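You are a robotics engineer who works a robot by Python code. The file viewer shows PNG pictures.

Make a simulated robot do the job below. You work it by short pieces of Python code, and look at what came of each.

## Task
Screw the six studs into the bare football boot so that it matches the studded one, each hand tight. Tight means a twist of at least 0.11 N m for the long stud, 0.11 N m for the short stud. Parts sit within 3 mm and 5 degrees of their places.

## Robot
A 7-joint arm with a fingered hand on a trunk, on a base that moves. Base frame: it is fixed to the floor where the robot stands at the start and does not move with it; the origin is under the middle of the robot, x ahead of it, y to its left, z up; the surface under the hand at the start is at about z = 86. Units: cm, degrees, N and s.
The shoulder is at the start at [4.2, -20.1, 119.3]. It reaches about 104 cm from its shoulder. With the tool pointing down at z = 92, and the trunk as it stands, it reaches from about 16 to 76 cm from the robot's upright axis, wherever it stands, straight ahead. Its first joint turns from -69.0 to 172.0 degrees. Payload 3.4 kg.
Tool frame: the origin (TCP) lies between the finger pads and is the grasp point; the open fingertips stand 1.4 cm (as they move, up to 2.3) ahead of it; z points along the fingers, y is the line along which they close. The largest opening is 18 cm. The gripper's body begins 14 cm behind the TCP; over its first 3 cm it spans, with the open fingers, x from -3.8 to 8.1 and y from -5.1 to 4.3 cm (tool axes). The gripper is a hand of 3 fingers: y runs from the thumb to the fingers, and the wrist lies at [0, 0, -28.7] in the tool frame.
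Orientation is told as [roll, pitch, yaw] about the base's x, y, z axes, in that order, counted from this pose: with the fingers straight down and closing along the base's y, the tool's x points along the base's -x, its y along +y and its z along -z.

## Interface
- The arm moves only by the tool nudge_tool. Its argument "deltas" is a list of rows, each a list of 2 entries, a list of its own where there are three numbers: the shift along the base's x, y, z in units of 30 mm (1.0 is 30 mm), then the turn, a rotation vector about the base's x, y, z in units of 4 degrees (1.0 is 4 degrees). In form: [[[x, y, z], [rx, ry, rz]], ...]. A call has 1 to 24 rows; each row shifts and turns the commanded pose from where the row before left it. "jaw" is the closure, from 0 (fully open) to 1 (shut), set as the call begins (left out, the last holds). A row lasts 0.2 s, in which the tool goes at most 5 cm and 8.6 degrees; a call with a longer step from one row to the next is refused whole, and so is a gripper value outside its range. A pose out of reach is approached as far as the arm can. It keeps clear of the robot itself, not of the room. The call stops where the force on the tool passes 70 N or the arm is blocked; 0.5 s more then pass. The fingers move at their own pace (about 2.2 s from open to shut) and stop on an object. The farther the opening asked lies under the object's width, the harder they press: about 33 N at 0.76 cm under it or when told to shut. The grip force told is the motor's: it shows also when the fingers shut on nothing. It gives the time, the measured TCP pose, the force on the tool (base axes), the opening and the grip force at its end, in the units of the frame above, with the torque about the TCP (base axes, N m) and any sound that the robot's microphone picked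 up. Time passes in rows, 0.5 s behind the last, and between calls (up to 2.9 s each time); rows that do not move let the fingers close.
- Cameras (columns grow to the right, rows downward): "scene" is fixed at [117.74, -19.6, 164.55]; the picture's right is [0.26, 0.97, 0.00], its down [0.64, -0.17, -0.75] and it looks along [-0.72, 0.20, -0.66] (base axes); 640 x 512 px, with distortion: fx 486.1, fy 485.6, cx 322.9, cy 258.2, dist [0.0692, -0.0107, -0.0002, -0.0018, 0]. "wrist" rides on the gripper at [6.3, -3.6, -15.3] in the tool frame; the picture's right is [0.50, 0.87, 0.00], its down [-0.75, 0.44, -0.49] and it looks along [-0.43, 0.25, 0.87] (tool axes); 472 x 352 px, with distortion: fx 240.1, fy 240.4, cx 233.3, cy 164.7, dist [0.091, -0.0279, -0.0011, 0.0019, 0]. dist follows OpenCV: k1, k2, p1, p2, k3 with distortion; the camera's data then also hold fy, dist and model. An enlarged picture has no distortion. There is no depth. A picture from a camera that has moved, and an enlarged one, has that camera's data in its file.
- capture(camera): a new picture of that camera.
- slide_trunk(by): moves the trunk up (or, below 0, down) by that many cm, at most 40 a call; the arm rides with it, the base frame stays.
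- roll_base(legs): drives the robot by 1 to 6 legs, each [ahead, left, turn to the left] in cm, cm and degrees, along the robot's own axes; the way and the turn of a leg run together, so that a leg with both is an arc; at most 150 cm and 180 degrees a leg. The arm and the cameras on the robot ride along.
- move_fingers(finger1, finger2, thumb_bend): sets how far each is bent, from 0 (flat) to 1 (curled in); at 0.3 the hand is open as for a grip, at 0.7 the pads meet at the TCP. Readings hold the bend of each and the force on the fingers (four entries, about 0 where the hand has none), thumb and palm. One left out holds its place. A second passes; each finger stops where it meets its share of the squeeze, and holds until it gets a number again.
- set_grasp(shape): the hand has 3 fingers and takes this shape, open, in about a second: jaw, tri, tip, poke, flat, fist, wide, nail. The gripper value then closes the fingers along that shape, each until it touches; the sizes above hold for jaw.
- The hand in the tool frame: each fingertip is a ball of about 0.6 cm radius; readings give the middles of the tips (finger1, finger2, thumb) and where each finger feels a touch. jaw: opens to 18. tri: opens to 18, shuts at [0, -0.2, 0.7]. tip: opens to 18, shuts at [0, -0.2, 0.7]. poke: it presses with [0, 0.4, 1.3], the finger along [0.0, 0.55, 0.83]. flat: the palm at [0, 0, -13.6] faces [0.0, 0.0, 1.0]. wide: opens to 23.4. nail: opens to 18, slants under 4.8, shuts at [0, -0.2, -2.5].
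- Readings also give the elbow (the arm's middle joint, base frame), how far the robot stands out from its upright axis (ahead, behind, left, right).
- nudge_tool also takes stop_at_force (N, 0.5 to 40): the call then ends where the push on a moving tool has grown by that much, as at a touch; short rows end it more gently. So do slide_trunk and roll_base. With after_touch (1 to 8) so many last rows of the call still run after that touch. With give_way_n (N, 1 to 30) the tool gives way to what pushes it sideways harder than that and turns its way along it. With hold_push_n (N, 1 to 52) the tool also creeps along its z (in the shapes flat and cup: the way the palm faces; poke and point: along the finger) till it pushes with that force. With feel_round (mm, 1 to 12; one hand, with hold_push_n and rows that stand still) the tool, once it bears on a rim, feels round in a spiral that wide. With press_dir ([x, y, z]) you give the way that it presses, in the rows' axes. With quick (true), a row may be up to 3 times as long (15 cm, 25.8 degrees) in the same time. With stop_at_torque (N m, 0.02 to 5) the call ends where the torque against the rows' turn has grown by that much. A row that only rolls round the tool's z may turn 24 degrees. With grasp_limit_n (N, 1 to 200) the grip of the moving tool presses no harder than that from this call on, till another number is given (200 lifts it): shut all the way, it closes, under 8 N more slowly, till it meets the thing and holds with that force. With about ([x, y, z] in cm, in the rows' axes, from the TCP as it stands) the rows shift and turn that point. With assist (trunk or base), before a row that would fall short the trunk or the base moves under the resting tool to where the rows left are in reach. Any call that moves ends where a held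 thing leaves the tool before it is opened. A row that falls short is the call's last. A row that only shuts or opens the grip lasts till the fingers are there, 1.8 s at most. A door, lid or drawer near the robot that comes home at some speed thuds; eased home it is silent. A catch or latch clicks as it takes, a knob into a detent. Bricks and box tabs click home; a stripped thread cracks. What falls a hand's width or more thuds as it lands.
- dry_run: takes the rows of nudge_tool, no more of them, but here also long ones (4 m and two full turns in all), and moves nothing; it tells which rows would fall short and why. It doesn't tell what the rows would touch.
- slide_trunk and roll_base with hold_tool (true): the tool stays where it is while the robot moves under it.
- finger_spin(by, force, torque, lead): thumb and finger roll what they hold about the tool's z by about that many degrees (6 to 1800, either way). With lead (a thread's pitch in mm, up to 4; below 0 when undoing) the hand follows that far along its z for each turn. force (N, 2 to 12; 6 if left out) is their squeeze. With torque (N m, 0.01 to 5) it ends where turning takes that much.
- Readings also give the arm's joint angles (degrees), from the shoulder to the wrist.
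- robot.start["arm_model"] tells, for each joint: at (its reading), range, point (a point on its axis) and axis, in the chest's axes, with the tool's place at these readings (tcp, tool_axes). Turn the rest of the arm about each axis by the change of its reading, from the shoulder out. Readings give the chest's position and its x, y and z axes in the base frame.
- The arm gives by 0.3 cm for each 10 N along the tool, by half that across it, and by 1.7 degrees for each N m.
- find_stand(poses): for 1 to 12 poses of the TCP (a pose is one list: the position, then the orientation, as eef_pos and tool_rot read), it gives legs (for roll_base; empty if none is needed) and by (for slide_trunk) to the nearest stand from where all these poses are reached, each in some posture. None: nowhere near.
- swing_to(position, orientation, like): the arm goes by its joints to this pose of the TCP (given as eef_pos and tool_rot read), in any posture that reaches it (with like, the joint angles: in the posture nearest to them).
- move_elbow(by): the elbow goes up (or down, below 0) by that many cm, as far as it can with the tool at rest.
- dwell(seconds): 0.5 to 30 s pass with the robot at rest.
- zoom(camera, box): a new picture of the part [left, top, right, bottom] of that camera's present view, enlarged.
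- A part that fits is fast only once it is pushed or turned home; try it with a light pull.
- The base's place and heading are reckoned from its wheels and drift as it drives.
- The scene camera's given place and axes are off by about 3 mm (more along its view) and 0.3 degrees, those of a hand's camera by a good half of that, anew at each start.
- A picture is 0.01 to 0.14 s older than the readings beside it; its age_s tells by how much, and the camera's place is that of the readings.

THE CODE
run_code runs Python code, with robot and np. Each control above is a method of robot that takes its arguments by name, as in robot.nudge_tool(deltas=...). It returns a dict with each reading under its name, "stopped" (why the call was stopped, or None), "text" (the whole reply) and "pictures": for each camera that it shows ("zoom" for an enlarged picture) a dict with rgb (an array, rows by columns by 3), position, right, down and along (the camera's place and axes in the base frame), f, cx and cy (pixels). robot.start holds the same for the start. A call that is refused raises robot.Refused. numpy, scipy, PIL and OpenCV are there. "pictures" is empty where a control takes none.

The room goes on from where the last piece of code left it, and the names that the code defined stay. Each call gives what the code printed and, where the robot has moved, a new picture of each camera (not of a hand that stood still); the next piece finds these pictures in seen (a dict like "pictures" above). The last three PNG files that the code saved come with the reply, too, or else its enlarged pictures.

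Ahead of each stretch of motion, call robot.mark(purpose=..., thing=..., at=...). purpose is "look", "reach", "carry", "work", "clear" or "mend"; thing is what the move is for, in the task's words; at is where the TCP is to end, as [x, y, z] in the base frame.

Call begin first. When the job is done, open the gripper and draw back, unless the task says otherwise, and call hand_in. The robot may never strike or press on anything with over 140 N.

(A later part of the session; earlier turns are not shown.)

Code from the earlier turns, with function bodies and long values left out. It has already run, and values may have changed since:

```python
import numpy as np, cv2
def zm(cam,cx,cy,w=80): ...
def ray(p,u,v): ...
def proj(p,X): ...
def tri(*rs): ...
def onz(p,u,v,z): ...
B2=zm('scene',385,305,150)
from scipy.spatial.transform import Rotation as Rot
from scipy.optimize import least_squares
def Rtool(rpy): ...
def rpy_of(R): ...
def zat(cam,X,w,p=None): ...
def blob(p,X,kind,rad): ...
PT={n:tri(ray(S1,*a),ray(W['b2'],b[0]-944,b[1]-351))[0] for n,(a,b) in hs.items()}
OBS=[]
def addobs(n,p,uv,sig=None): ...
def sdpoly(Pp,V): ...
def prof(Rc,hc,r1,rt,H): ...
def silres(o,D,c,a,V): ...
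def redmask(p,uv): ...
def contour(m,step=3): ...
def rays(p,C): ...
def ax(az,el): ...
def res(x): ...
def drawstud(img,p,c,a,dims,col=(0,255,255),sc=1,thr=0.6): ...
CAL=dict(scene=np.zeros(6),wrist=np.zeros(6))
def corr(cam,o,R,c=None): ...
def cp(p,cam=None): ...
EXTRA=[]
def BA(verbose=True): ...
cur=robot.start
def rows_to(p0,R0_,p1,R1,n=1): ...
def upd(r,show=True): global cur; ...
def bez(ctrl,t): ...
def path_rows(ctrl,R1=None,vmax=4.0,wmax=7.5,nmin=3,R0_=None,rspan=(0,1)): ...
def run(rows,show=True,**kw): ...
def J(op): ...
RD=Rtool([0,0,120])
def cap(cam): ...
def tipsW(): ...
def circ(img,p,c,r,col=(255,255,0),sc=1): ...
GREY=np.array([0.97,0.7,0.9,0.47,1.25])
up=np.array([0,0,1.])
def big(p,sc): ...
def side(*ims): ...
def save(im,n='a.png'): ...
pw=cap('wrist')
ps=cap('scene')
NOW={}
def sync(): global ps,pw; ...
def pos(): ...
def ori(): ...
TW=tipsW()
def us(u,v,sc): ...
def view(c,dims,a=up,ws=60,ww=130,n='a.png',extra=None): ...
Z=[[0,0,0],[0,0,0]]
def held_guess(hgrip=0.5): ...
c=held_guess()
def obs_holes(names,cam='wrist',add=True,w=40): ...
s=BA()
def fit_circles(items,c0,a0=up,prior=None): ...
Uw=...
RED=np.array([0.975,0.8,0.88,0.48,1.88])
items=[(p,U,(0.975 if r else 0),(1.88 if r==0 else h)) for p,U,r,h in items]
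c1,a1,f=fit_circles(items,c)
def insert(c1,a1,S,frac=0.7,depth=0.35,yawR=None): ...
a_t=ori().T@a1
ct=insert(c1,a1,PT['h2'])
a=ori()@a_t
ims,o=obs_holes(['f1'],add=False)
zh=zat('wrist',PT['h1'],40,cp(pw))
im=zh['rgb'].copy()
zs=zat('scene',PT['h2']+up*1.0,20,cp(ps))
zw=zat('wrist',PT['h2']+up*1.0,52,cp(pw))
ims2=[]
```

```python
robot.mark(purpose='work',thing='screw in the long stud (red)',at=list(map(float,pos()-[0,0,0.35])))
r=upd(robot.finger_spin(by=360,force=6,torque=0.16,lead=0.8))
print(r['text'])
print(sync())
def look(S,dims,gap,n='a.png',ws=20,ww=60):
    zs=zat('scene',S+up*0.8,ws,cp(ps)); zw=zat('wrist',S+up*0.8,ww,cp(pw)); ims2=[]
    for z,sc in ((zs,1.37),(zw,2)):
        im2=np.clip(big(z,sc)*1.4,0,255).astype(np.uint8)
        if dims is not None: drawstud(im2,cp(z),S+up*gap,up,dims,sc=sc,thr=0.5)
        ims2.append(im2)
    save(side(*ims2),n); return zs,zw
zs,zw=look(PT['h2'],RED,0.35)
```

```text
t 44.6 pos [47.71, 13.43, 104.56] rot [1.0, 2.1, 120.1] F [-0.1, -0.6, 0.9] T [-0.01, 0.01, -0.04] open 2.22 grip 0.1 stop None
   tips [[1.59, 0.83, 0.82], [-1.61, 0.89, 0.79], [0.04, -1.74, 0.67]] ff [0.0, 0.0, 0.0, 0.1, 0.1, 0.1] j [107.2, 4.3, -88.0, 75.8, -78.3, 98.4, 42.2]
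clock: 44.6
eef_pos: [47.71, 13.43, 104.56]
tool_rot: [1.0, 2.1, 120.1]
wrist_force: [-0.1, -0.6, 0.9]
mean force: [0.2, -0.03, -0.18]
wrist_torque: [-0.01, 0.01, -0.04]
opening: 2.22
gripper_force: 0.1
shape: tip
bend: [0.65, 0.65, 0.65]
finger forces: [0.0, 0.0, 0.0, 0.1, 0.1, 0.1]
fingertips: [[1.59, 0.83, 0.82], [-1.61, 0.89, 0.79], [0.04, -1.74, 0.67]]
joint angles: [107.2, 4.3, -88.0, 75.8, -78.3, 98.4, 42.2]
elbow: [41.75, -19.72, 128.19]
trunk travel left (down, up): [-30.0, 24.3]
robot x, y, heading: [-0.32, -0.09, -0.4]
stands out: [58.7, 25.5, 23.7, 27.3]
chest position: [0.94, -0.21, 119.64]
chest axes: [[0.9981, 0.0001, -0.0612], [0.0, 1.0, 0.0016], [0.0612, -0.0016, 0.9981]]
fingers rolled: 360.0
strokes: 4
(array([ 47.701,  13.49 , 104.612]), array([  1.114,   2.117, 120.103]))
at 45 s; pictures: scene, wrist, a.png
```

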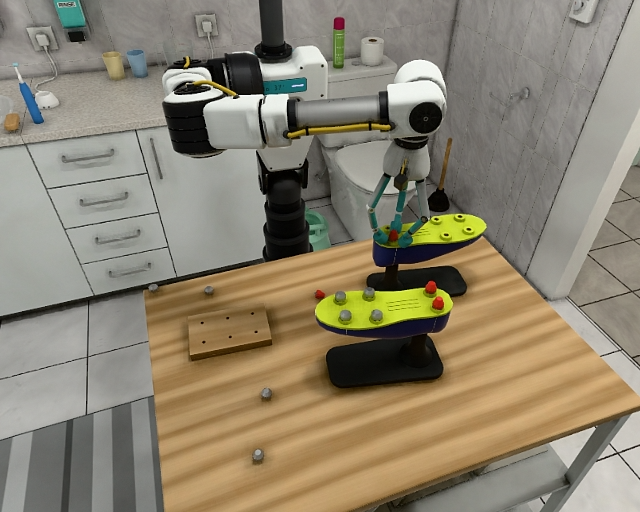

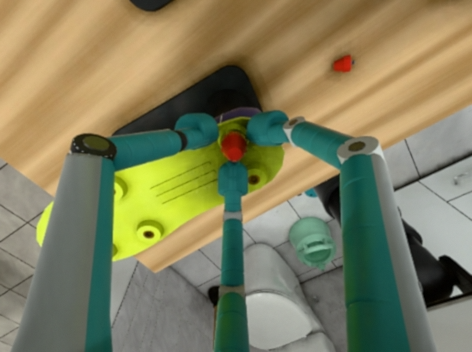

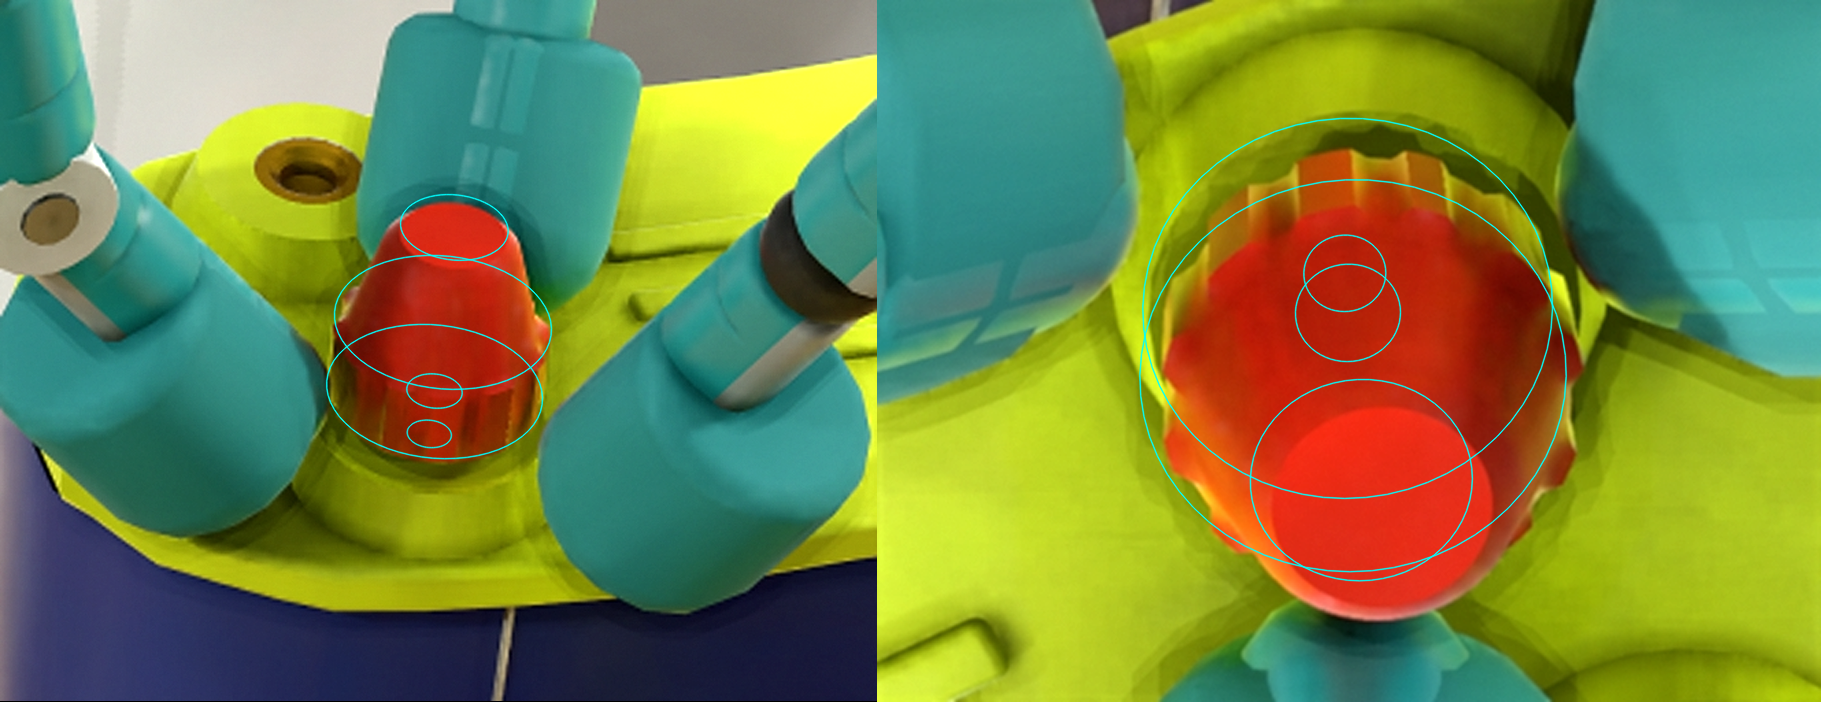

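```python
import time
t0=time.time()
r=upd(robot.finger_spin(by=1800,force=6,torque=0.16,lead=0.8))
print(r['text'][-500:]); print(time.time()-t0)
print(sync())
zs,zw=look(PT['h2'],RED,0.0)
```

```text
t 129.5 pos [47.82, 13.35, 104.09] rot [-1.6, 1.0, 25.9] F [-0.1, -0.1, -0.5] T [0.03, -0.05, 0.0] open 2.02 grip 0.0 stop the twist at the wrist rose to the torque asked for
   tips [[1.57, 0.52, 0.66], [-1.13, 1.03, 0.73], [-0.05, -1.5, 0.74]] ff [0.0, 0.1, 0.0, 0.0, 0.2, 0.0] j [107.0, 4.8, -88.4, 76.2, -78.0, 97.7, 136.2]
ps: [[1.57, 0.52, 0.66], [-1.13, 1.03, 0.73], [-0.05, -1.5, 0.74]]
joint angles: [107.0, 4.8, -88.4, 76.2, -78.0, 97.7, 136.2]
elbow: [42.03, -20.14, 127.81]
trunk travel left (down, up): [-30.0, 24.3]
robot x, y, heading: [-0.32, -0.09, -0.4]
stands out: [58.8, 25.5, 23.7, 27.5]
chest position: [0.94, -0.2, 119.64]
chest axes: [[0.9981, 0.0001, -0.0613], [0.0, 1.0, 0.0015], [0.0613, -0.0015, 0.9981]]
fingers rolled: 1170.0
strokes: 10
stopped: the twist at the wrist rose to the torque asked for
71.21205353736877
(array([ 47.891,  13.304, 104.187]), array([-1.579,  0.92 , 25.998]))
at 130 s; pictures: scene, wrist, a.png
```

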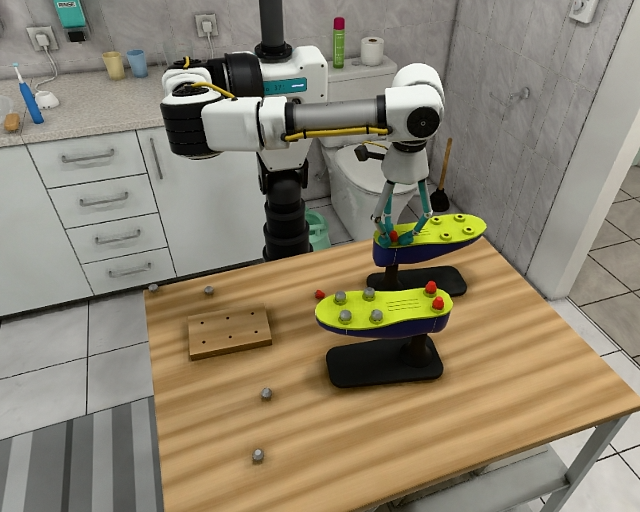

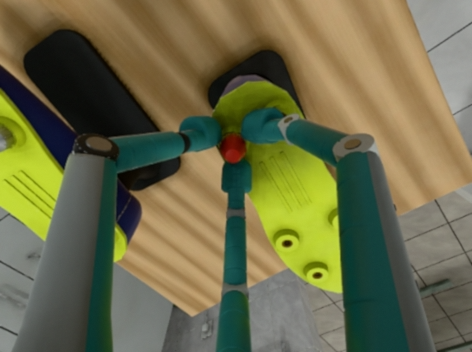

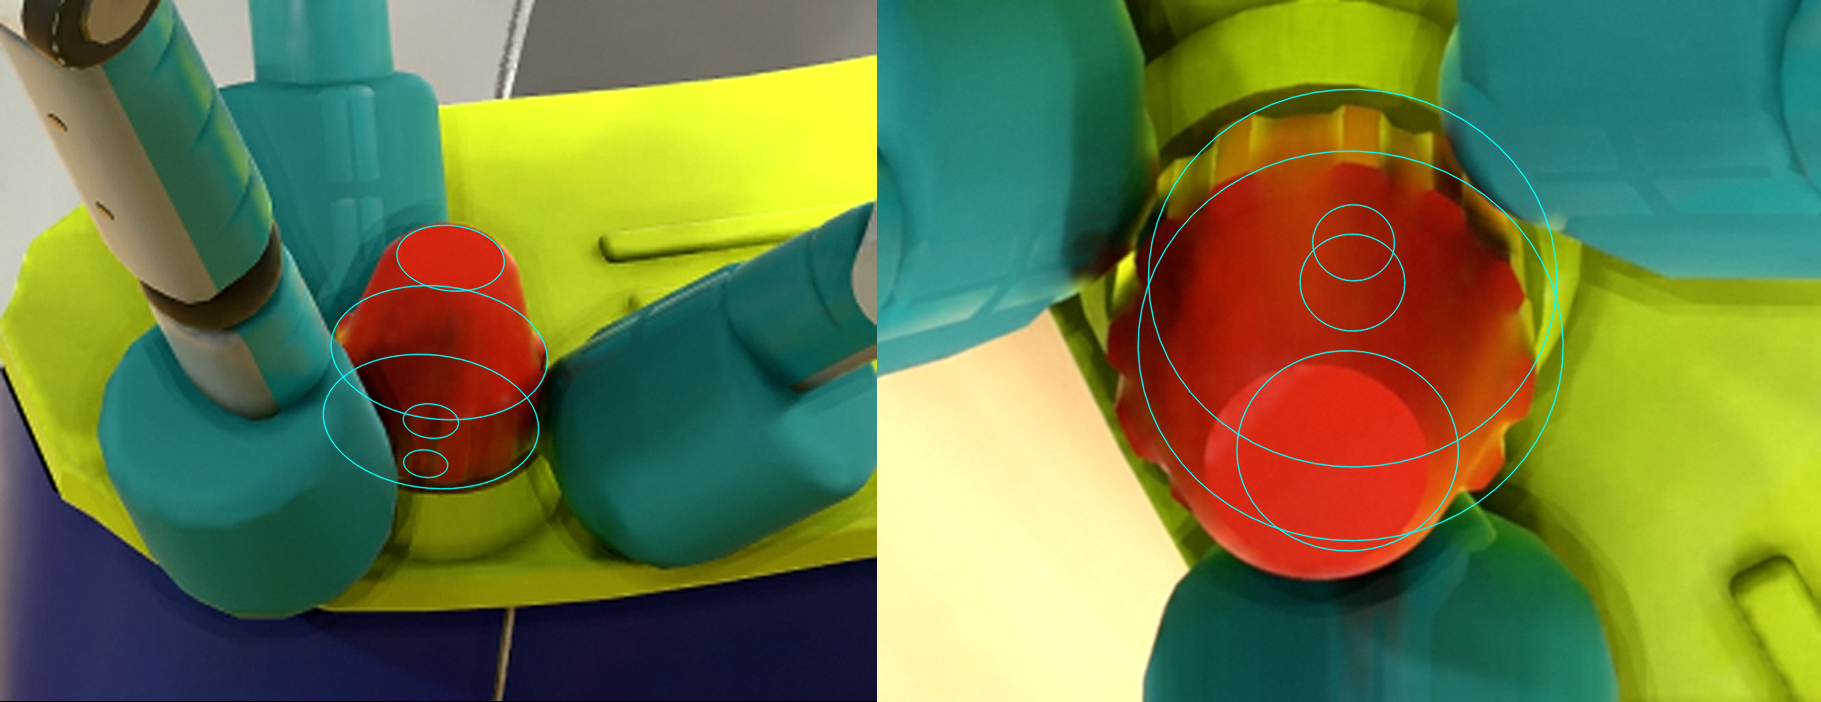

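```python
def pos(): 
    e=np.array(cur['eef_pos'],float)
    return (NOW['p']+e)/2 if NOW.get('t')==cur['clock'] else e
zs0=zs
robot.mark(purpose='work',thing='tighten the long stud (red)',at=list(map(float,PT['h2']+[0,0,1.35])))
R1=Rtool([0,0,26])
rows=rows_to(pos(),ori(),PT['h2']+[0,0,1.35],R1,2)
r=run(rows)
r=run([Z],jaw=1.0,grasp_limit_n=15); print(cur.get('touch'))
zsA=zat('scene',PT['h2']+up*0.8,20,cp(ps))
r=run([[[0,0,0],[0,0,-0.4]]]*14+[Z,Z],stop_at_torque=0.15); print(cur.get('touch')); print(r['text'])
sync()
zs,zw=look(PT['h2'],None,0.0)
save(side(*[np.clip(big(z,2)[300:800,400:900]*1.8,0,255).astype(np.uint8) for z in (zs0,zsA,zs)]),'b.png')
```

```text
t 130.5 pos [47.71, 13.43, 104.16] rot [-0.1, 0.3, 26.0] F [-0.1, -1.2, -0.6] T [0.0, 0.0, 0.03] open 2.13 grip 0.1 stop None
   tips [[1.57, 0.52, 0.66], [-1.13, 1.03, 0.73], [-0.04, -1.6, 0.7]] ff [0.0, 0.0, 0.1, 0.0, 0.9, 0.0] j [106.6, 5.9, -87.7, 77.3, -77.9, 96.6, 136.4]
t 131.3 pos [47.69, 13.45, 104.16] rot [-0.1, 0.3, 26.0] F [0.2, 0.6, -0.7] T [-0.01, 0.02, 0.0] open 1.93 grip 14.9 stop None
   tips [[1.22, 0.55, 0.72], [-1.02, 0.73, 0.75], [-0.02, -1.44, 0.6]] ff [9.4, 9.6, 0.0, 0.0, 9.3, 0.1] j [106.6, 5.9, -87.7, 77.3, -77.8, 96.6, 136.3]
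[[0.88, 0.39, 0.62], [-0.69, 0.37, 0.74], [-0.02, -1.09, 0.66]]
t 134.6 pos [47.7, 13.47, 104.12] rot [-0.2, 0.1, 10.6] F [0.6, 2.7, 0.6] T [0.02, 0.0, 0.17] open 1.93 grip 14.7 stop stopped in row 11: the torque grew by the amount asked; the commanded pose is now the measured one
   tips [[1.19, 0.38, 0.65], [-0.79, 0.76, 0.59], [-0.02, -1.44, 0.6]] ff [14.2, 16.0, 0.0, 0.0, 13.7, 0.0] j [107.2, 6.1, -88.6, 77.6, -77.2, 95.8, 151.7]
[[0.89, 0.19, 0.6], [-0.74, 0.47, 0.54], [0.1, -1.13, 0.66]]
clock: 134.6
eef_pos: [47.7, 13.47, 104.12]
tool_rot: [-0.2, 0.1, 10.6]
wrist_force: [0.6, 2.7, 0.6]
wrist_torque: [0.02, 0.0, 0.17]
opening: 1.93
gripper_force: 14.7
shape: tip
bend: [0.68, 0.68, 0.65]
finger forces: [14.2, 16.0, 0.0, 0.0, 13.7, 0.0]
fingertips: [[1.19, 0.38, 0.65], [-0.79, 0.76, 0.59], [-0.02, -1.44, 0.6]]
touch: [[0.89, 0.19, 0.6], [-0.74, 0.47, 0.54], [0.1, -1.13, 0.66]]
joint angles: [107.2, 6.1, -88.6, 77.6, -77.2, 95.8, 151.7]
elbow: [41.68, -21.01, 127.82]
joints allow a turn about the tool's z of: [20.0, -320.0]
trunk travel left (down, up): [-30.0, 24.3]
robot x, y, heading: [-0.32, -0.09, -0.4]
stands out: [58.7, 25.5, 23.8, 27.7]
chest position: [0.83, -0.06, 119.65]
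chest axes: [[0.9981, 0.0001, -0.0613], [0.0, 1.0, 0.0008], [0.0613, -0.0008, 0.9981]]
stopped in row 11: the torque grew by the amount asked; the commanded pose is now the measured one
at 135 s; pictures: scene, wrist, a.png, b.png
```

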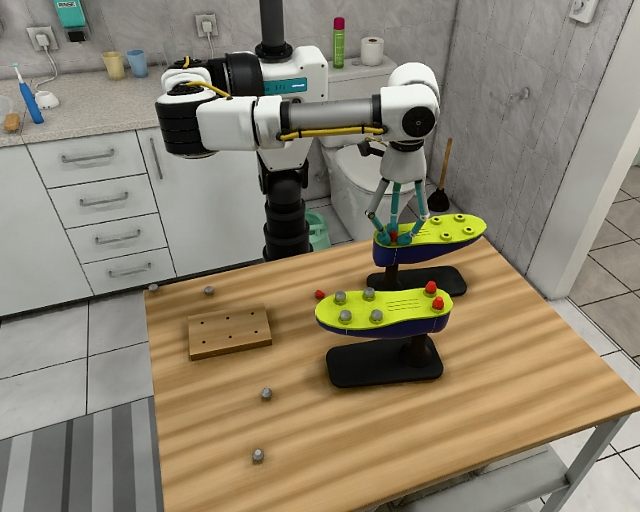

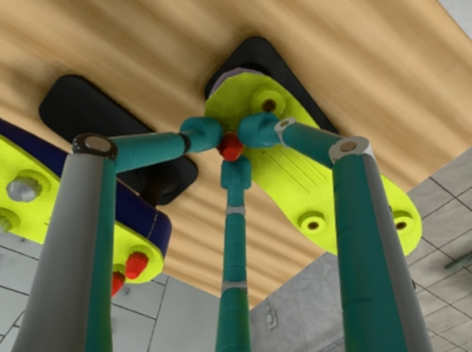

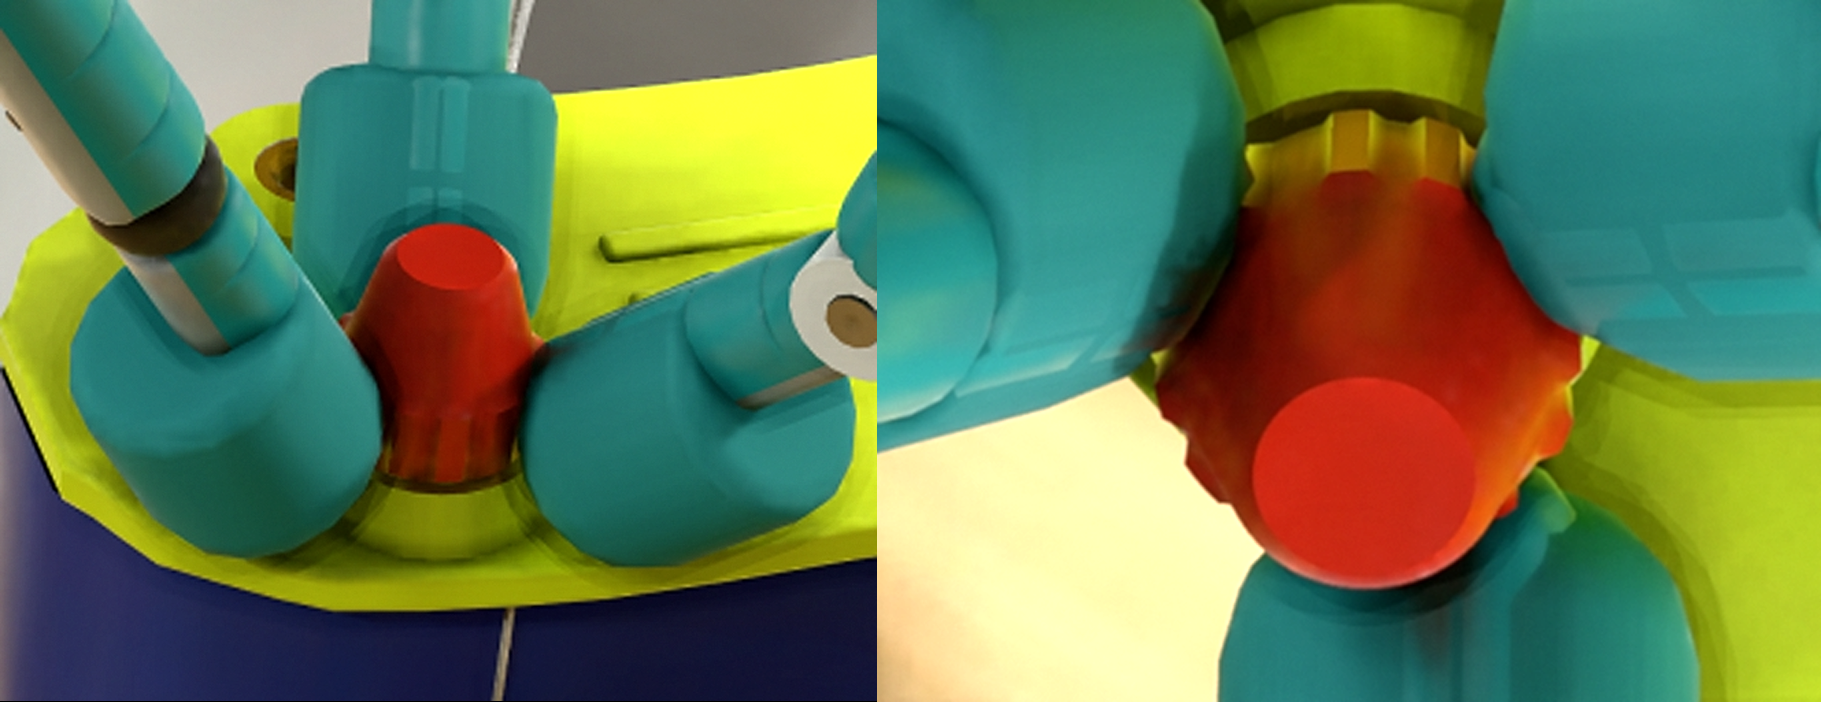

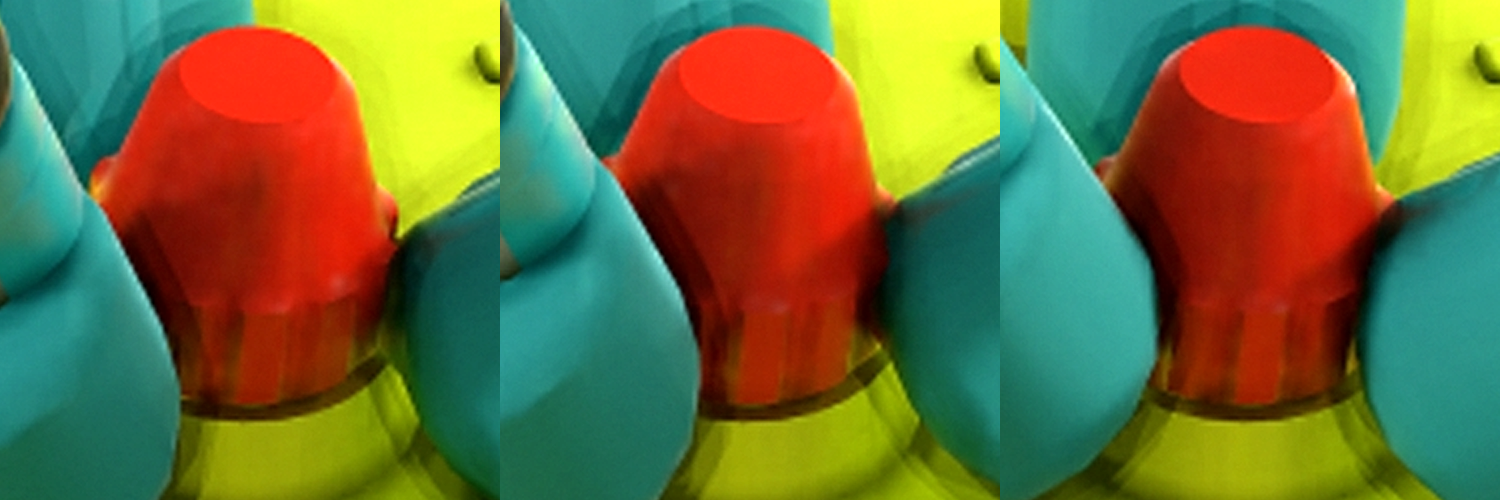

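```python
B2['cam']='scene'; q=cp(B2)
for n,uv in dict(toe=(48,570),a=(100,470),b=(250,400),c=(480,390),d=(1000,366),heel=(1218,500),e=(1150,590),f=(600,690),g=(300,710),h=(90,640)).items():
    print(n,onz(q,uv[0]/2,uv[1]/2,102.4),end='; ')
print()
p_s=cp(robot.start['pictures']['scene'],'scene')
for n,uv in dict(c1=(144,290),c2=(483,236),c3=(163,511),c4=(639,405),base1=(327,352),base2=(332,387),base3=(443,374)).items(): print(n,onz(p_s,*uv,86.0),end='; ')
print()
def BA(verbose=True):
    names=sorted({o['n'] for o in OBS}); ix={n:i for i,n in enumerate(names)}
    keys=sorted({tuple(o['o']) for o in OBS if o['cam']=='wrist'}); kx={k:i for i,k in enumerate(keys)}
    N=12+3*len(names)
    def f(x):
        c=dict(scene=x[:6],wrist=x[6:12]); X=x[12:N].reshape(-1,3); E=x[N:].reshape(-1,6); r=[]
        RC={k:Rot.from_rotvec(v[:3]).as_matrix() for k,v in c.items()}; RE=Rot.from_rotvec(E[:,:3]).as_matrix()
        for ob in OBS:
            o=ob['o']+ob['R']@c[ob['cam']][3:]; R=ob['R']@RC[ob['cam']]
            if ob['cam']=='wrist' and ob['n'][0]!='t':
                i=kx[tuple(ob['o'])]; o=o+E[i,3:]; R=RE[i]@R
            q=R.T@(X[ix[ob['n']]]-o)
            r+=list((q[:2]/q[2]-ob['xy'])/ob['sig'])
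        r+=list(x[:3]/np.radians(0.3))+list(x[3:6]/[0.3,0.3,0.5])+list(x[6:9]/np.radians(0.18))+list(x[9:12]/[0.18,0.18,0.3])
        r+=list((E[:,:3]/np.radians(0.07)).ravel())+list((E[:,3:]/0.06).ravel())
        for grp in (['h1','h2','f1','f2','f3','f4'],['b2','b3','b4','b5','b6','b1'],['g1','g2','g3','g4']):
            z=np.array([X[ix[n],2] for n in grp if n in ix]); r+=list((z-z.mean())/0.01)
        for e in EXTRA: r+=list(np.atleast_1d(e({n:X[ix[n]] for n in names})))
        return np.array(r)
    x0=np.concatenate([CAL['scene'],CAL['wrist']]+[PT[n] for n in names]+[np.zeros(6*len(keys))])
    s=least_squares(f,x0,loss='soft_l1',f_scale=2,x_scale='jac')
    CAL['scene']=s.x[:6];CAL['wrist']=s.x[6:12]
    C=np.linalg.inv(s.jac.T@s.jac); sd=np.sqrt(np.diag(C))[12:N].reshape(-1,3)
    for n in names:
        PT[n]=s.x[12:N].reshape(-1,3)[ix[n]]
        if verbose and n[0]!='t': print(n,PT[n],sd[ix[n]])
    global EE
    EE={k:s.x[N:].reshape(-1,6)[i] for k,i in kx.items()}
    print('cal',np.degrees(s.x[:3]),s.x[3:6],np.degrees(s.x[6:9]),s.x[9:12],'rms',np.sqrt(np.mean(s.fun**2)),'max',np.abs(s.fun).max())
    return s
EXTRA[:]=[(lambda X,n='t%d'%i,t=TW[i].copy():(X[n]-t)/0.05) for i in range(3)]
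for ob in OBS:
    if ob['n'][0]=='t' and ob['cam']=='scene': ob['sig']=0.001
ims,o=obs_holes(['h1','f1','f3'],w=34) if False else obs_holes(['h1','f2','f3'],add=False,w=34)
save(side(*ims))
for n in ('h1','f1','f2','f3','f4'): print(n,proj(cp(pw),PT[n])[0])
```

```text
toe [ 62.36   -6.304 102.4  ]; a [ 59.923  -4.583 102.4  ]; b [ 58.753  -1.012 102.4  ]; c [ 59.705   3.766 102.4  ]; d [ 61.837  14.678 102.4  ]; heel [ 66.601  17.4   102.4  ]; e [ 68.529  14.964 102.4  ]; f [ 68.202   3.386 102.4  ]; g [ 67.194  -2.449 102.4  ]; h [ 64.393  -5.956 102.4  ]; 
c1 [ 31.219 -38.606  86.   ]; c2 [33.032 45.395 86.   ]; c3 [ 81.17  -34.934  86.   ]; c4 [83.952 47.769 86.   ]; base1 [58.865 -3.204 86.   ]; base2 [66.969 -4.419 86.   ]; base3 [69.525 16.972 86.   ]; 
h1 [238.843 234.076] [235.579 174.322] [1.219 1.456]
f2 [244.866 188.297] [237.115 175.416] [0.735 1.046]
f3 [193.085 164.74 ] [237.326 174.713] [1.389 1.938]
h1 [267.652 104.598]
f1 [367.406 189.695]
f2 [312.419 224.738]
f3 [400.168 224.743]
f4 [353.977 249.89 ]
at 135 s; pictures: a.png
```

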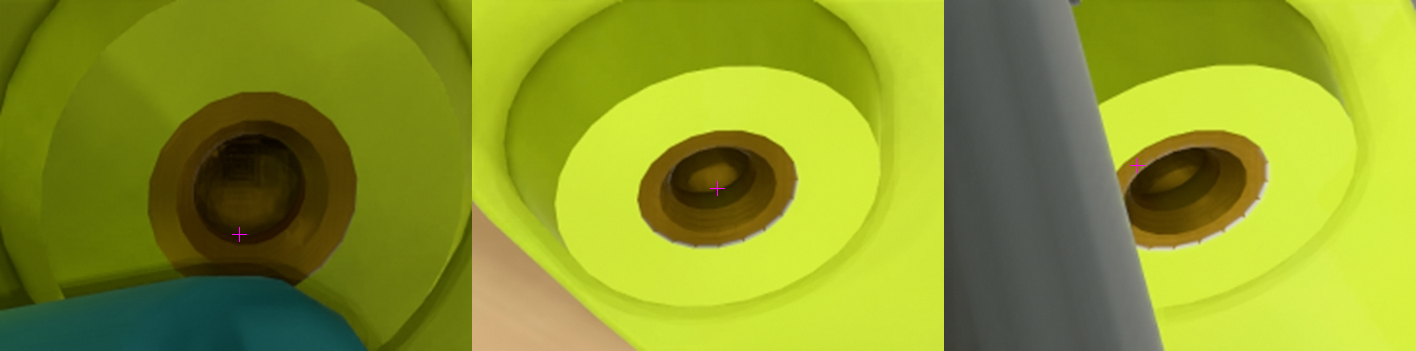

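```python
addobs('f2',*o['f2']); addobs('h1',o['h1'][0],(253,194))
s=BA()
def leave_to(name,hover=3.0,zmid=113,op=3.3,R1=None,thing='short stud (grey)',mid=None):
    R1=RD if R1 is None else R1
    T=np.array([PT[name][0],PT[name][1],87.8+hover]); p=pos()
    robot.mark(purpose='clear',thing='screwed-in stud',at=list(map(float,p+[0,0,3])))
    rows=[Z,[[0,0,0.2],[0,0,0]],[[0,0,0.5],[0,0,0]]]
    p1=p+[0,0,2.1]
    ctrl=[p+[0,0,9]]+(mid or [])+[[T[0],T[1],zmid+4],T+[0,0,8],T]
    rows2,pts=path_rows([np.array(c)-[0,0,2.1] for c in ctrl],R1,vmax=4.3,wmax=8.2,rspan=(0.04,0.9))
    return rows,rows2,pts+[0,0,2.1],T
rows,rows2,pts,T=leave_to('g3',mid=[[60,-8,118]])
print(len(rows2));print(pts)
print(robot.dry_run(deltas=(rows+rows2)[:24])['text'])
```

```text
b2 [ 46.392 -21.391  87.948] [0.087 0.094 0.121]
b3 [ 46.446 -16.197  87.949] [0.079 0.081 0.121]
b4 [ 51.55  -26.642  87.947] [0.097 0.109 0.122]
b5 [ 51.602 -21.445  87.947] [0.088 0.096 0.121]
b6 [ 51.649 -16.251  87.948] [0.08  0.084 0.121]
f1 [ 43.804  24.695 103.084] [0.05  0.06  0.088]
f2 [ 49.197  24.341 103.083] [0.051 0.061 0.088]
f3 [ 44.221  29.883 103.083] [0.058 0.071 0.088]
f4 [ 48.717  29.593 103.083] [0.059 0.072 0.089]
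g1 [ 32.077 -36.331  87.742] [0.162 0.134 0.133]
g2 [ 35.914 -24.546  87.742] [0.133 0.102 0.133]
g3 [ 65.685 -16.564  87.742] [0.101 0.098 0.133]
g4 [ 76.783 -19.792  87.741] [0.121 0.117 0.133]
h1 [ 44.001  13.647 103.082] [0.039 0.041 0.088]
h2 [ 47.798  13.408 103.082] [0.04  0.043 0.088]
r1 [28.505 14.361 88.38 ] [0.074 0.054 0.128]
cal [ 0.176 -0.206 -0.19 ] [-0.046 -0.001 -0.133] [ 0.029 -0.067 -0.053] [ 0.044 -0.172 -0.147] rms 0.2825298889767664 max 1.4657595952643867
19
[[ 47.712  13.581 106.266]
 [ 47.744  13.524 106.823]
 [ 48.133  12.845 108.296]
 [ 49.207  10.976 110.076]
 [ 50.716   8.368 111.574]
 [ 52.321   5.611 112.651]
 [ 53.98    2.778 113.397]
 [ 55.677  -0.1   113.819]
 [ 57.395  -2.995 113.879]
 [ 59.11   -5.864 113.492]
 [ 60.774  -8.625 112.535]
 [ 62.296 -11.126 110.887]
 [ 63.553 -13.173 108.539]
 [ 64.475 -14.655 105.667]
 [ 65.08  -15.619 102.501]
 [ 65.44  -16.185  99.202]
 [ 65.622 -16.467  95.851]
 [ 65.678 -16.553  93.046]
 [ 65.685 -16.564  91.361]
 [ 65.685 -16.564  90.8  ]]
every row is in reach
fingertips at the last pose, as now bent (base frame): [[65.9, -17.9, 90.2], [64.6, -16.4, 90.2], [67.0, -15.9, 90.2]]
at 135 s; pictures: scene, wrist
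```

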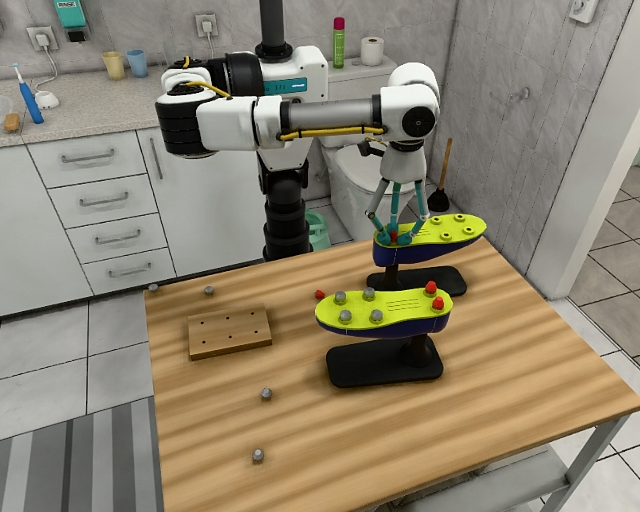

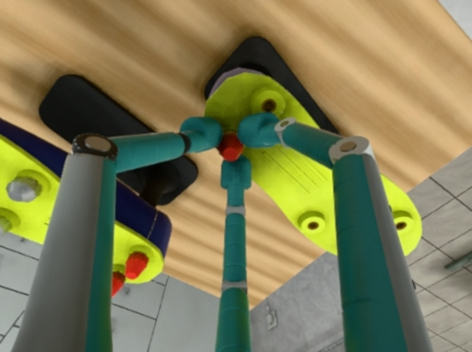

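```python
r=run([Z],jaw=J(3.3),grasp_limit_n=7)
robot.mark(purpose='reach',thing='short stud (grey)',at=list(map(float,T)))
r=run(rows[1:]+rows2)
print(sync())
def hover_view(name,H=1.25,dims=None):
    dims=GREY if dims is None else dims
    zs=zat('scene',PT[name]-up*0.5,20,cp(ps)); zw=zat('wrist',PT[name]-up*0.5,50,cp(pw)); ims=[]
    for z,sc in ((zs,1.37),(zw,2)):
        im=np.clip(big(z,sc)*1.3,0,255).astype(np.uint8); circ(im,cp(z),PT[name],0.02,(255,0,255),sc=sc); ims.append(im)
    save(side(*ims)); return zs,zw
zs,zw=hover_view('g3')
```

```text
t 135.9 pos [47.68, 13.41, 104.22] rot [-0.1, 0.1, 10.4] F [0.0, 0.3, 1.4] T [-0.02, 0.04, 0.02] open 3.42 grip 0.0 stop None
   tips [[2.08, 1.07, 0.69], [-2.01, 1.19, 0.72], [0.04, -2.21, 0.66]] ff [0.1, 0.0, 0.0, 0.1, 0.0, 0.1] j [107.3, 6.0, -88.7, 77.6, -77.2, 95.9, 151.9]
t 141.1 pos [65.54, -16.71, 90.88] rot [-0.4, 0.3, 119.7] F [0.6, 0.5, -0.5] T [0.01, 0.0, 0.02] open 3.45 grip 0.1 stop None
   tips [[2.08, 1.07, 0.69], [-2.01, 1.19, 0.72], [-0.06, -2.34, 0.7]] ff [0.1, 0.1, 0.1, 0.1, 0.1, 0.0] j [94.9, 32.3, -92.4, 64.4, -88.8, 88.8, 2.4]
(array([ 65.756, -16.706,  90.883]), array([ -0.331,   0.428, 119.64 ]))
at 141 s; pictures: scene, wrist, a.png
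```

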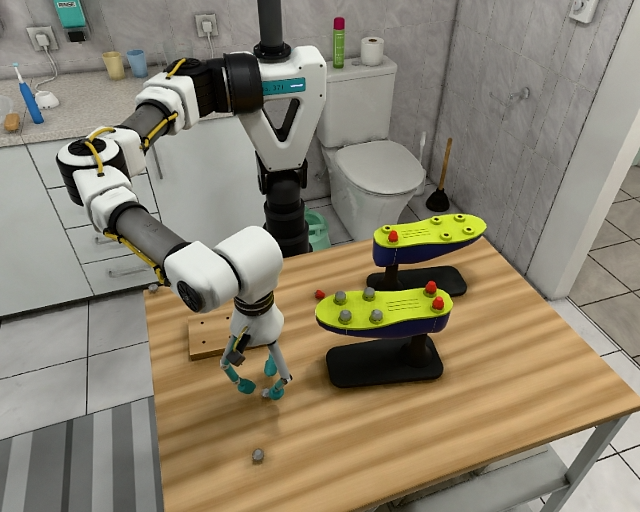

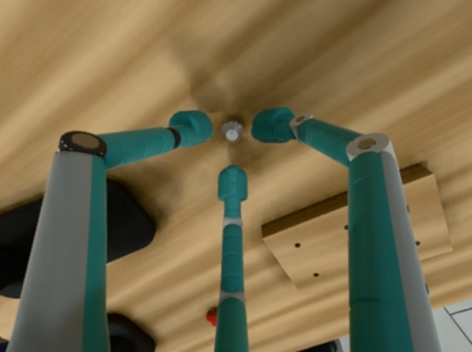

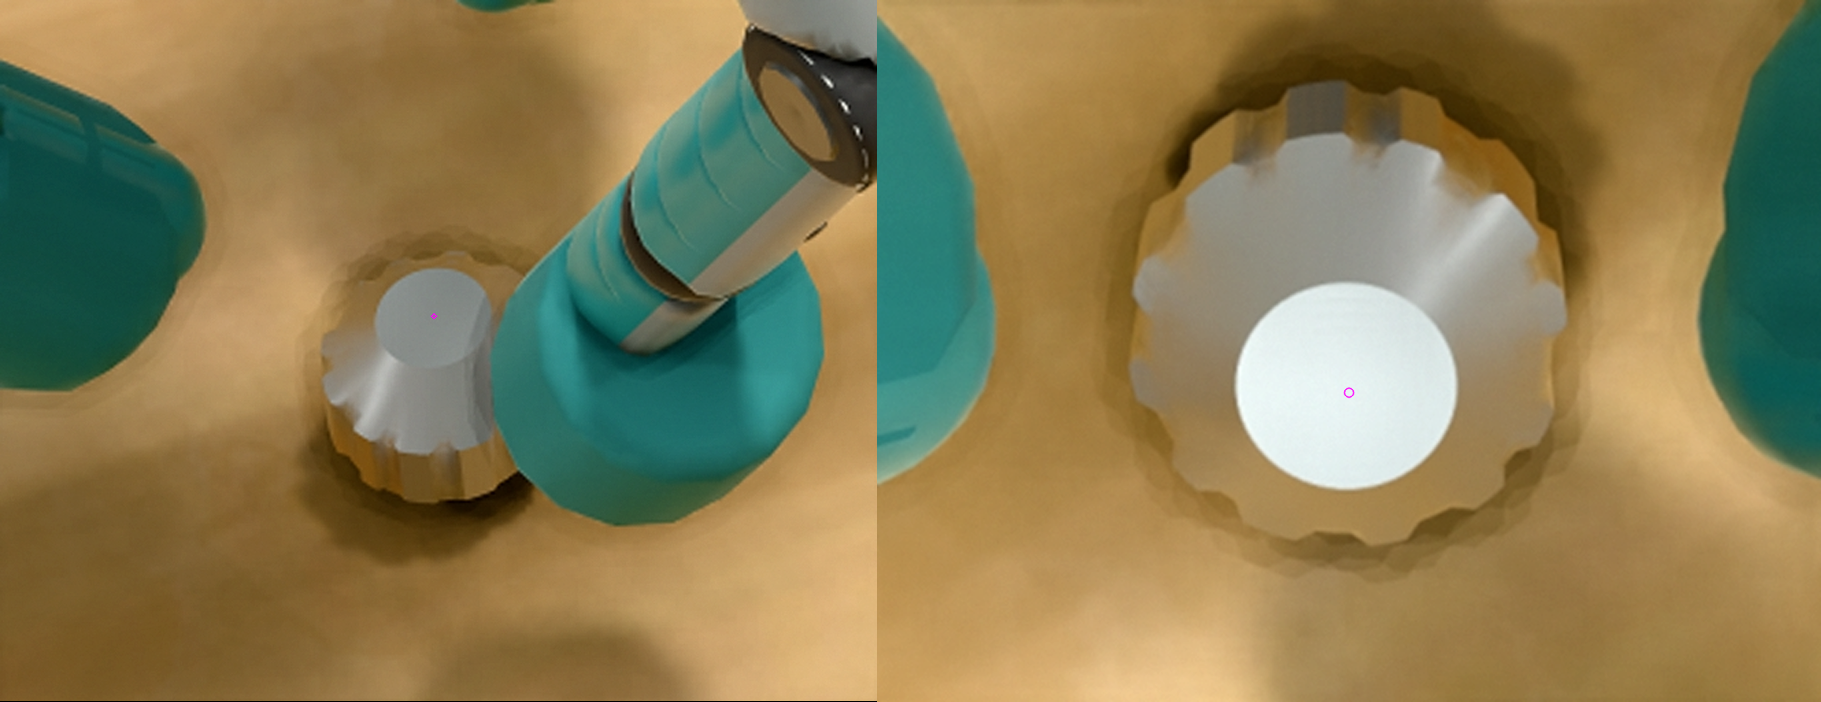

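```python
addobs('g3',zw,us(1346-877,385.5,2)); addobs('g3',zs,us(433,317.5,1.37))
ims,o=obs_holes(['b6','b3'],w=30)
s=BA()
def hts(p,U,top,r=0.975):
    o_,D=rays(cp(p),np.array(U,float)); out=[]
    for d in D:
        f=lambda h: np.linalg.norm((o_+d*((top[2]-h[0]-o_[2])/d[2])-top)[:2])-r
        out.append(least_squares(f,[0.7]).x[0])
    return np.array(out)
tp=onz(cp(zs),*us(433,317.5,1.37),PT['g3'][2])
print(hts(zs,[us(u,v,1.37) for u,v in [(412,452),(440,453),(470,449),(370,440)]],tp),hts(zs,[us(u,v,1.37) for u,v in [(410,501),(438,502),(470,497)]],tp))
tp=onz(cp(zw),*us(1346-877,385.5,2),PT['g3'][2])
print(hts(zw,[us(u-877,v,2) for u,v in [(1290,138),(1345,133),(1405,140),(1438,152),(1350,543),(1400,544)]],tp),hts(zw,[us(u-877,v,2) for u,v in [(1290,86),(1345,81),(1400,87)]],tp))
print(tp,PT['g3'],tp-NOW['p'],pos())
save(side(*ims))
```

```text
b6 [236.883 176.779] [236.253 176.524] [0.459 0.652]
b3 [236.751 176.634] [236.273 176.066] [0.419 0.665]
b2 [ 46.405 -21.396  87.954] [0.062 0.058 0.098]
b3 [ 46.459 -16.2    87.954] [0.058 0.051 0.098]
b4 [ 51.566 -26.646  87.953] [0.066 0.065 0.099]
b5 [ 51.617 -21.449  87.953] [0.061 0.058 0.099]
b6 [ 51.661 -16.255  87.954] [0.057 0.052 0.098]
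f1 [ 43.807  24.697 103.081] [0.046 0.05  0.085]
f2 [ 49.2    24.345 103.081] [0.045 0.049 0.085]
f3 [ 44.223  29.886 103.08 ] [0.051 0.055 0.085]
f4 [ 48.72   29.597 103.08 ] [0.051 0.055 0.085]
g1 [ 32.084 -36.342  87.744] [0.124 0.084 0.112]
g2 [ 35.92  -24.553  87.744] [0.105 0.066 0.112]
g3 [ 65.71  -16.569  87.744] [0.063 0.057 0.111]
g4 [ 76.801 -19.79   87.744] [0.073 0.07  0.112]
h1 [ 44.005  13.649 103.08 ] [0.038 0.038 0.084]
h2 [ 47.803  13.411 103.079] [0.037 0.039 0.085]
r1 [28.511 14.355 88.386] [0.065 0.051 0.113]
cal [ 0.187 -0.222 -0.19 ] [-0.017  0.022 -0.151] [ 0.032 -0.075 -0.065] [ 0.047 -0.17  -0.141] rms 0.27836786108210043 max 1.4767221273631161
[0.483 0.493 0.524 0.493] [1.221 1.205 1.202]
[0.528 0.502 0.51  0.502 0.515 0.437] [1.256 1.22  1.224]
[ 65.718 -16.571  87.744] [ 65.71  -16.569  87.744] [-0.038  0.135 -3.139] [ 65.648 -16.708  90.881]
at 141 s; pictures: a.png
```

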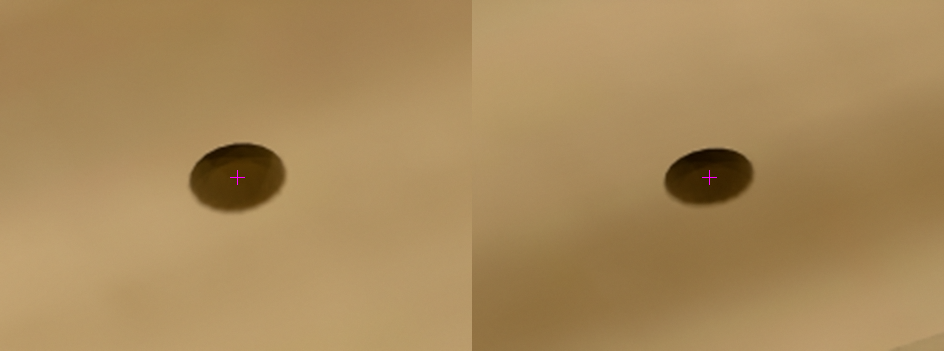

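```python
GREY=np.array([0.975,0.8,0.88,0.48,1.3])
def descend(name,uv,zg=87.82,thing='short stud (grey)'):
    tp=onz(cp(zw),*us(uv[0]-877,uv[1],2),PT[name][2]+(NOW['p'][2]-pos()[2]))
    d=tp-NOW['p']; tgt=pos()+[d[0],d[1],0]; tgt[2]=zg
    print('offset',d)
    robot.mark(purpose='reach',thing=thing,at=list(map(float,tgt)))
    rows,pts=path_rows([tgt+[0,0,1.5],tgt],RD,vmax=1.0)
    run(rows,stop_at_force=4); print(sync(),tgt)
def hand_view(H=1.3,n='a.png'):
    c=NOW['p']+ori()@np.array([0,0,1.32]); a=-ori()[:,2]
    zs=zat('scene',c+a*0.7,20,cp(ps)); zw=zat('wrist',c+a*0.7,56,cp(pw)); ims=[]
    for z,sc in ((zs,1.37),(zw,2)):
        im=np.clip(big(z,sc)*1.3,0,255).astype(np.uint8); circ(im,cp(z),c+a*H,0.02,(255,0,255),sc=sc); ims.append(im)
    save(side(*ims),n); return zs,zw
descend('g3',(1346,385.5))
zs,zw=hand_view()
```

```text
offset [-0.038  0.135 -3.138]
t 143.2 pos [65.74, -16.43, 87.7] rot [0.1, -0.3, 120.1] F [0.1, 1.4, 0.2] T [-0.01, -0.01, -0.01] open 3.45 grip 0.0 stop None
   tips [[2.08, 1.07, 0.69], [-2.01, 1.19, 0.72], [-0.06, -2.34, 0.7]] ff [0.0, 0.0, 0.1, 0.0, 0.1, 0.1] j [92.3, 31.7, -92.8, 63.1, -89.3, 86.7, 1.2]
(array([ 65.704, -16.494,  87.93 ]), array([  0.178,  -0.355, 120.114])) [ 65.61  -16.573  87.82 ]
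at 143 s; pictures: scene, wrist, a.png
```

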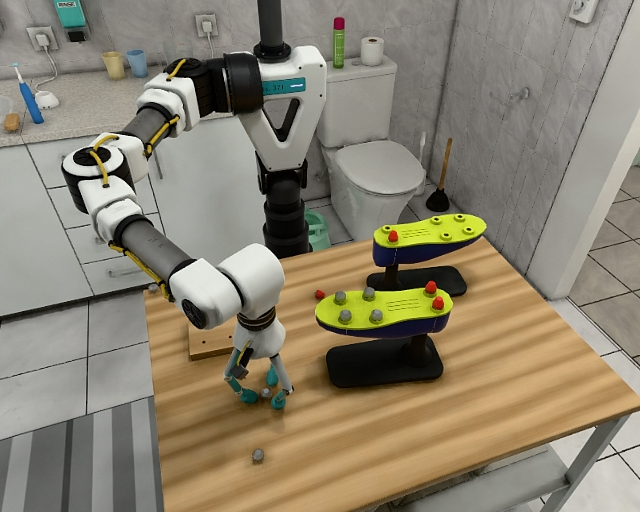

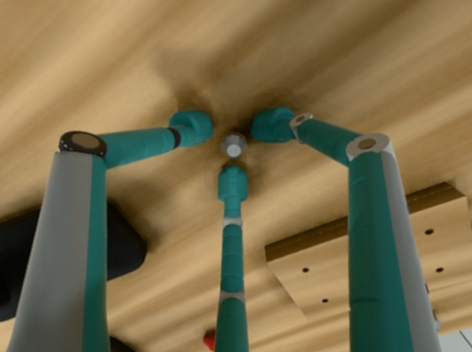

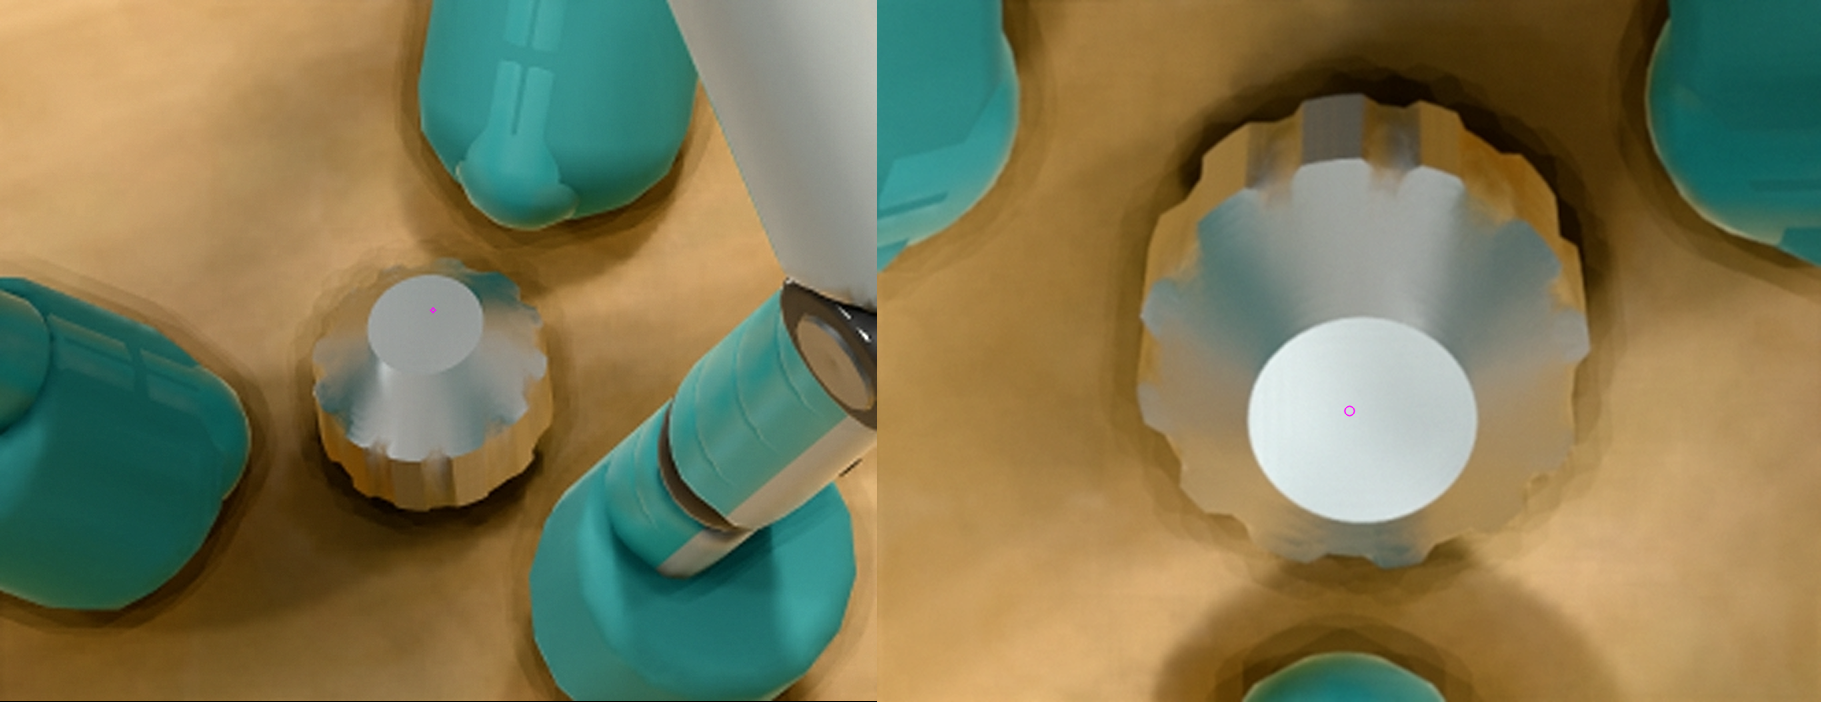

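```python
def grip():
    r=run([Z],jaw=1.0,grasp_limit_n=7); print(cur.get('touch'))
    ff=np.array(cur['finger forces'])[[0,1,4]]
    return (ff>2).all() and 1.2<cur['opening']<2.1
def carry(sock,ctrl,thing,go=True,hz=3.6,R1=None):
    S=PT[sock]; tgt=S+[0,0,hz]
    rows,pts=path_rows(ctrl+[S+[0,0,11],tgt],RD if R1 is None else R1,vmax=4.3)
    print(len(rows),np.round(pts[::2],1).tolist())
    if go:
        robot.mark(purpose='carry',thing=thing,at=list(map(float,tgt)))
        run(rows); print(sync(),cur.get('touch'))
ctrl=[pos()+[0,0,22],[65,-16,122],[52,14,116]]
carry('f3',ctrl,'',go=False)
if grip():
    carry('f3',ctrl,'short stud (grey) to toe socket')
    zs,zw=hand_view()
```

```text
21 [[65.7, -16.5, 87.8], [65.7, -16.5, 90.5], [65.5, -16.1, 98.0], [64.6, -14.3, 105.9], [62.4, -9.5, 111.9], [59.2, -2.6, 114.8], [55.8, 4.8, 115.6], [52.4, 12.3, 115.2], [49.1, 19.6, 113.8], [45.8, 26.6, 111.2], [44.3, 29.8, 107.4]]
t 144.6 pos [65.71, -16.42, 87.73] rot [0.3, -0.4, 120.1] F [0.8, 0.3, 0.3] T [-0.03, 0.0, -0.02] open 1.75 grip 7.4 stop None
   tips [[1.22, 0.65, 0.74], [-1.18, 0.67, 0.54], [0.05, -1.29, 0.75]] ff [5.4, 5.3, 0.0, 0.1, 5.7, 0.1] j [92.3, 31.7, -92.7, 63.1, -89.2, 86.8, 1.2]
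[[0.81, 0.47, 0.7], [-0.86, 0.47, 0.61], [0.0, -0.89, 0.68]]
21 [[65.7, -16.4, 87.7], [65.7, -16.4, 90.5], [65.5, -16.1, 97.9], [64.6, -14.3, 105.8], [62.4, -9.5, 111.9], [59.2, -2.6, 114.8], [55.8, 4.8, 115.6], [52.4, 12.2, 115.2], [49.1, 19.6, 113.8], [45.8, 26.6, 111.2], [44.3, 29.8, 107.4]]
t 149.4 pos [44.09, 29.75, 106.68] rot [-0.6, 0.0, 120.0] F [-0.6, 0.0, 0.4] T [-0.02, 0.03, 0.01] open 1.77 grip 6.8 stop None
   tips [[1.17, 0.73, 0.75], [-1.37, 0.69, 0.6], [-0.05, -1.31, 0.55]] ff [6.0, 5.6, 0.1, 0.0, 6.0, 0.1] j [114.2, -18.1, -93.2, 53.3, -68.9, 93.6, 41.5]
(array([ 44.248,  29.757, 106.78 ]), array([ -0.514,  -0.017, 120.139])) [[0.84, 0.5, 0.69], [-0.89, 0.51, 0.57], [0.0, -0.84, 0.68]]
at 149 s; pictures: scene, wrist, a.png
```

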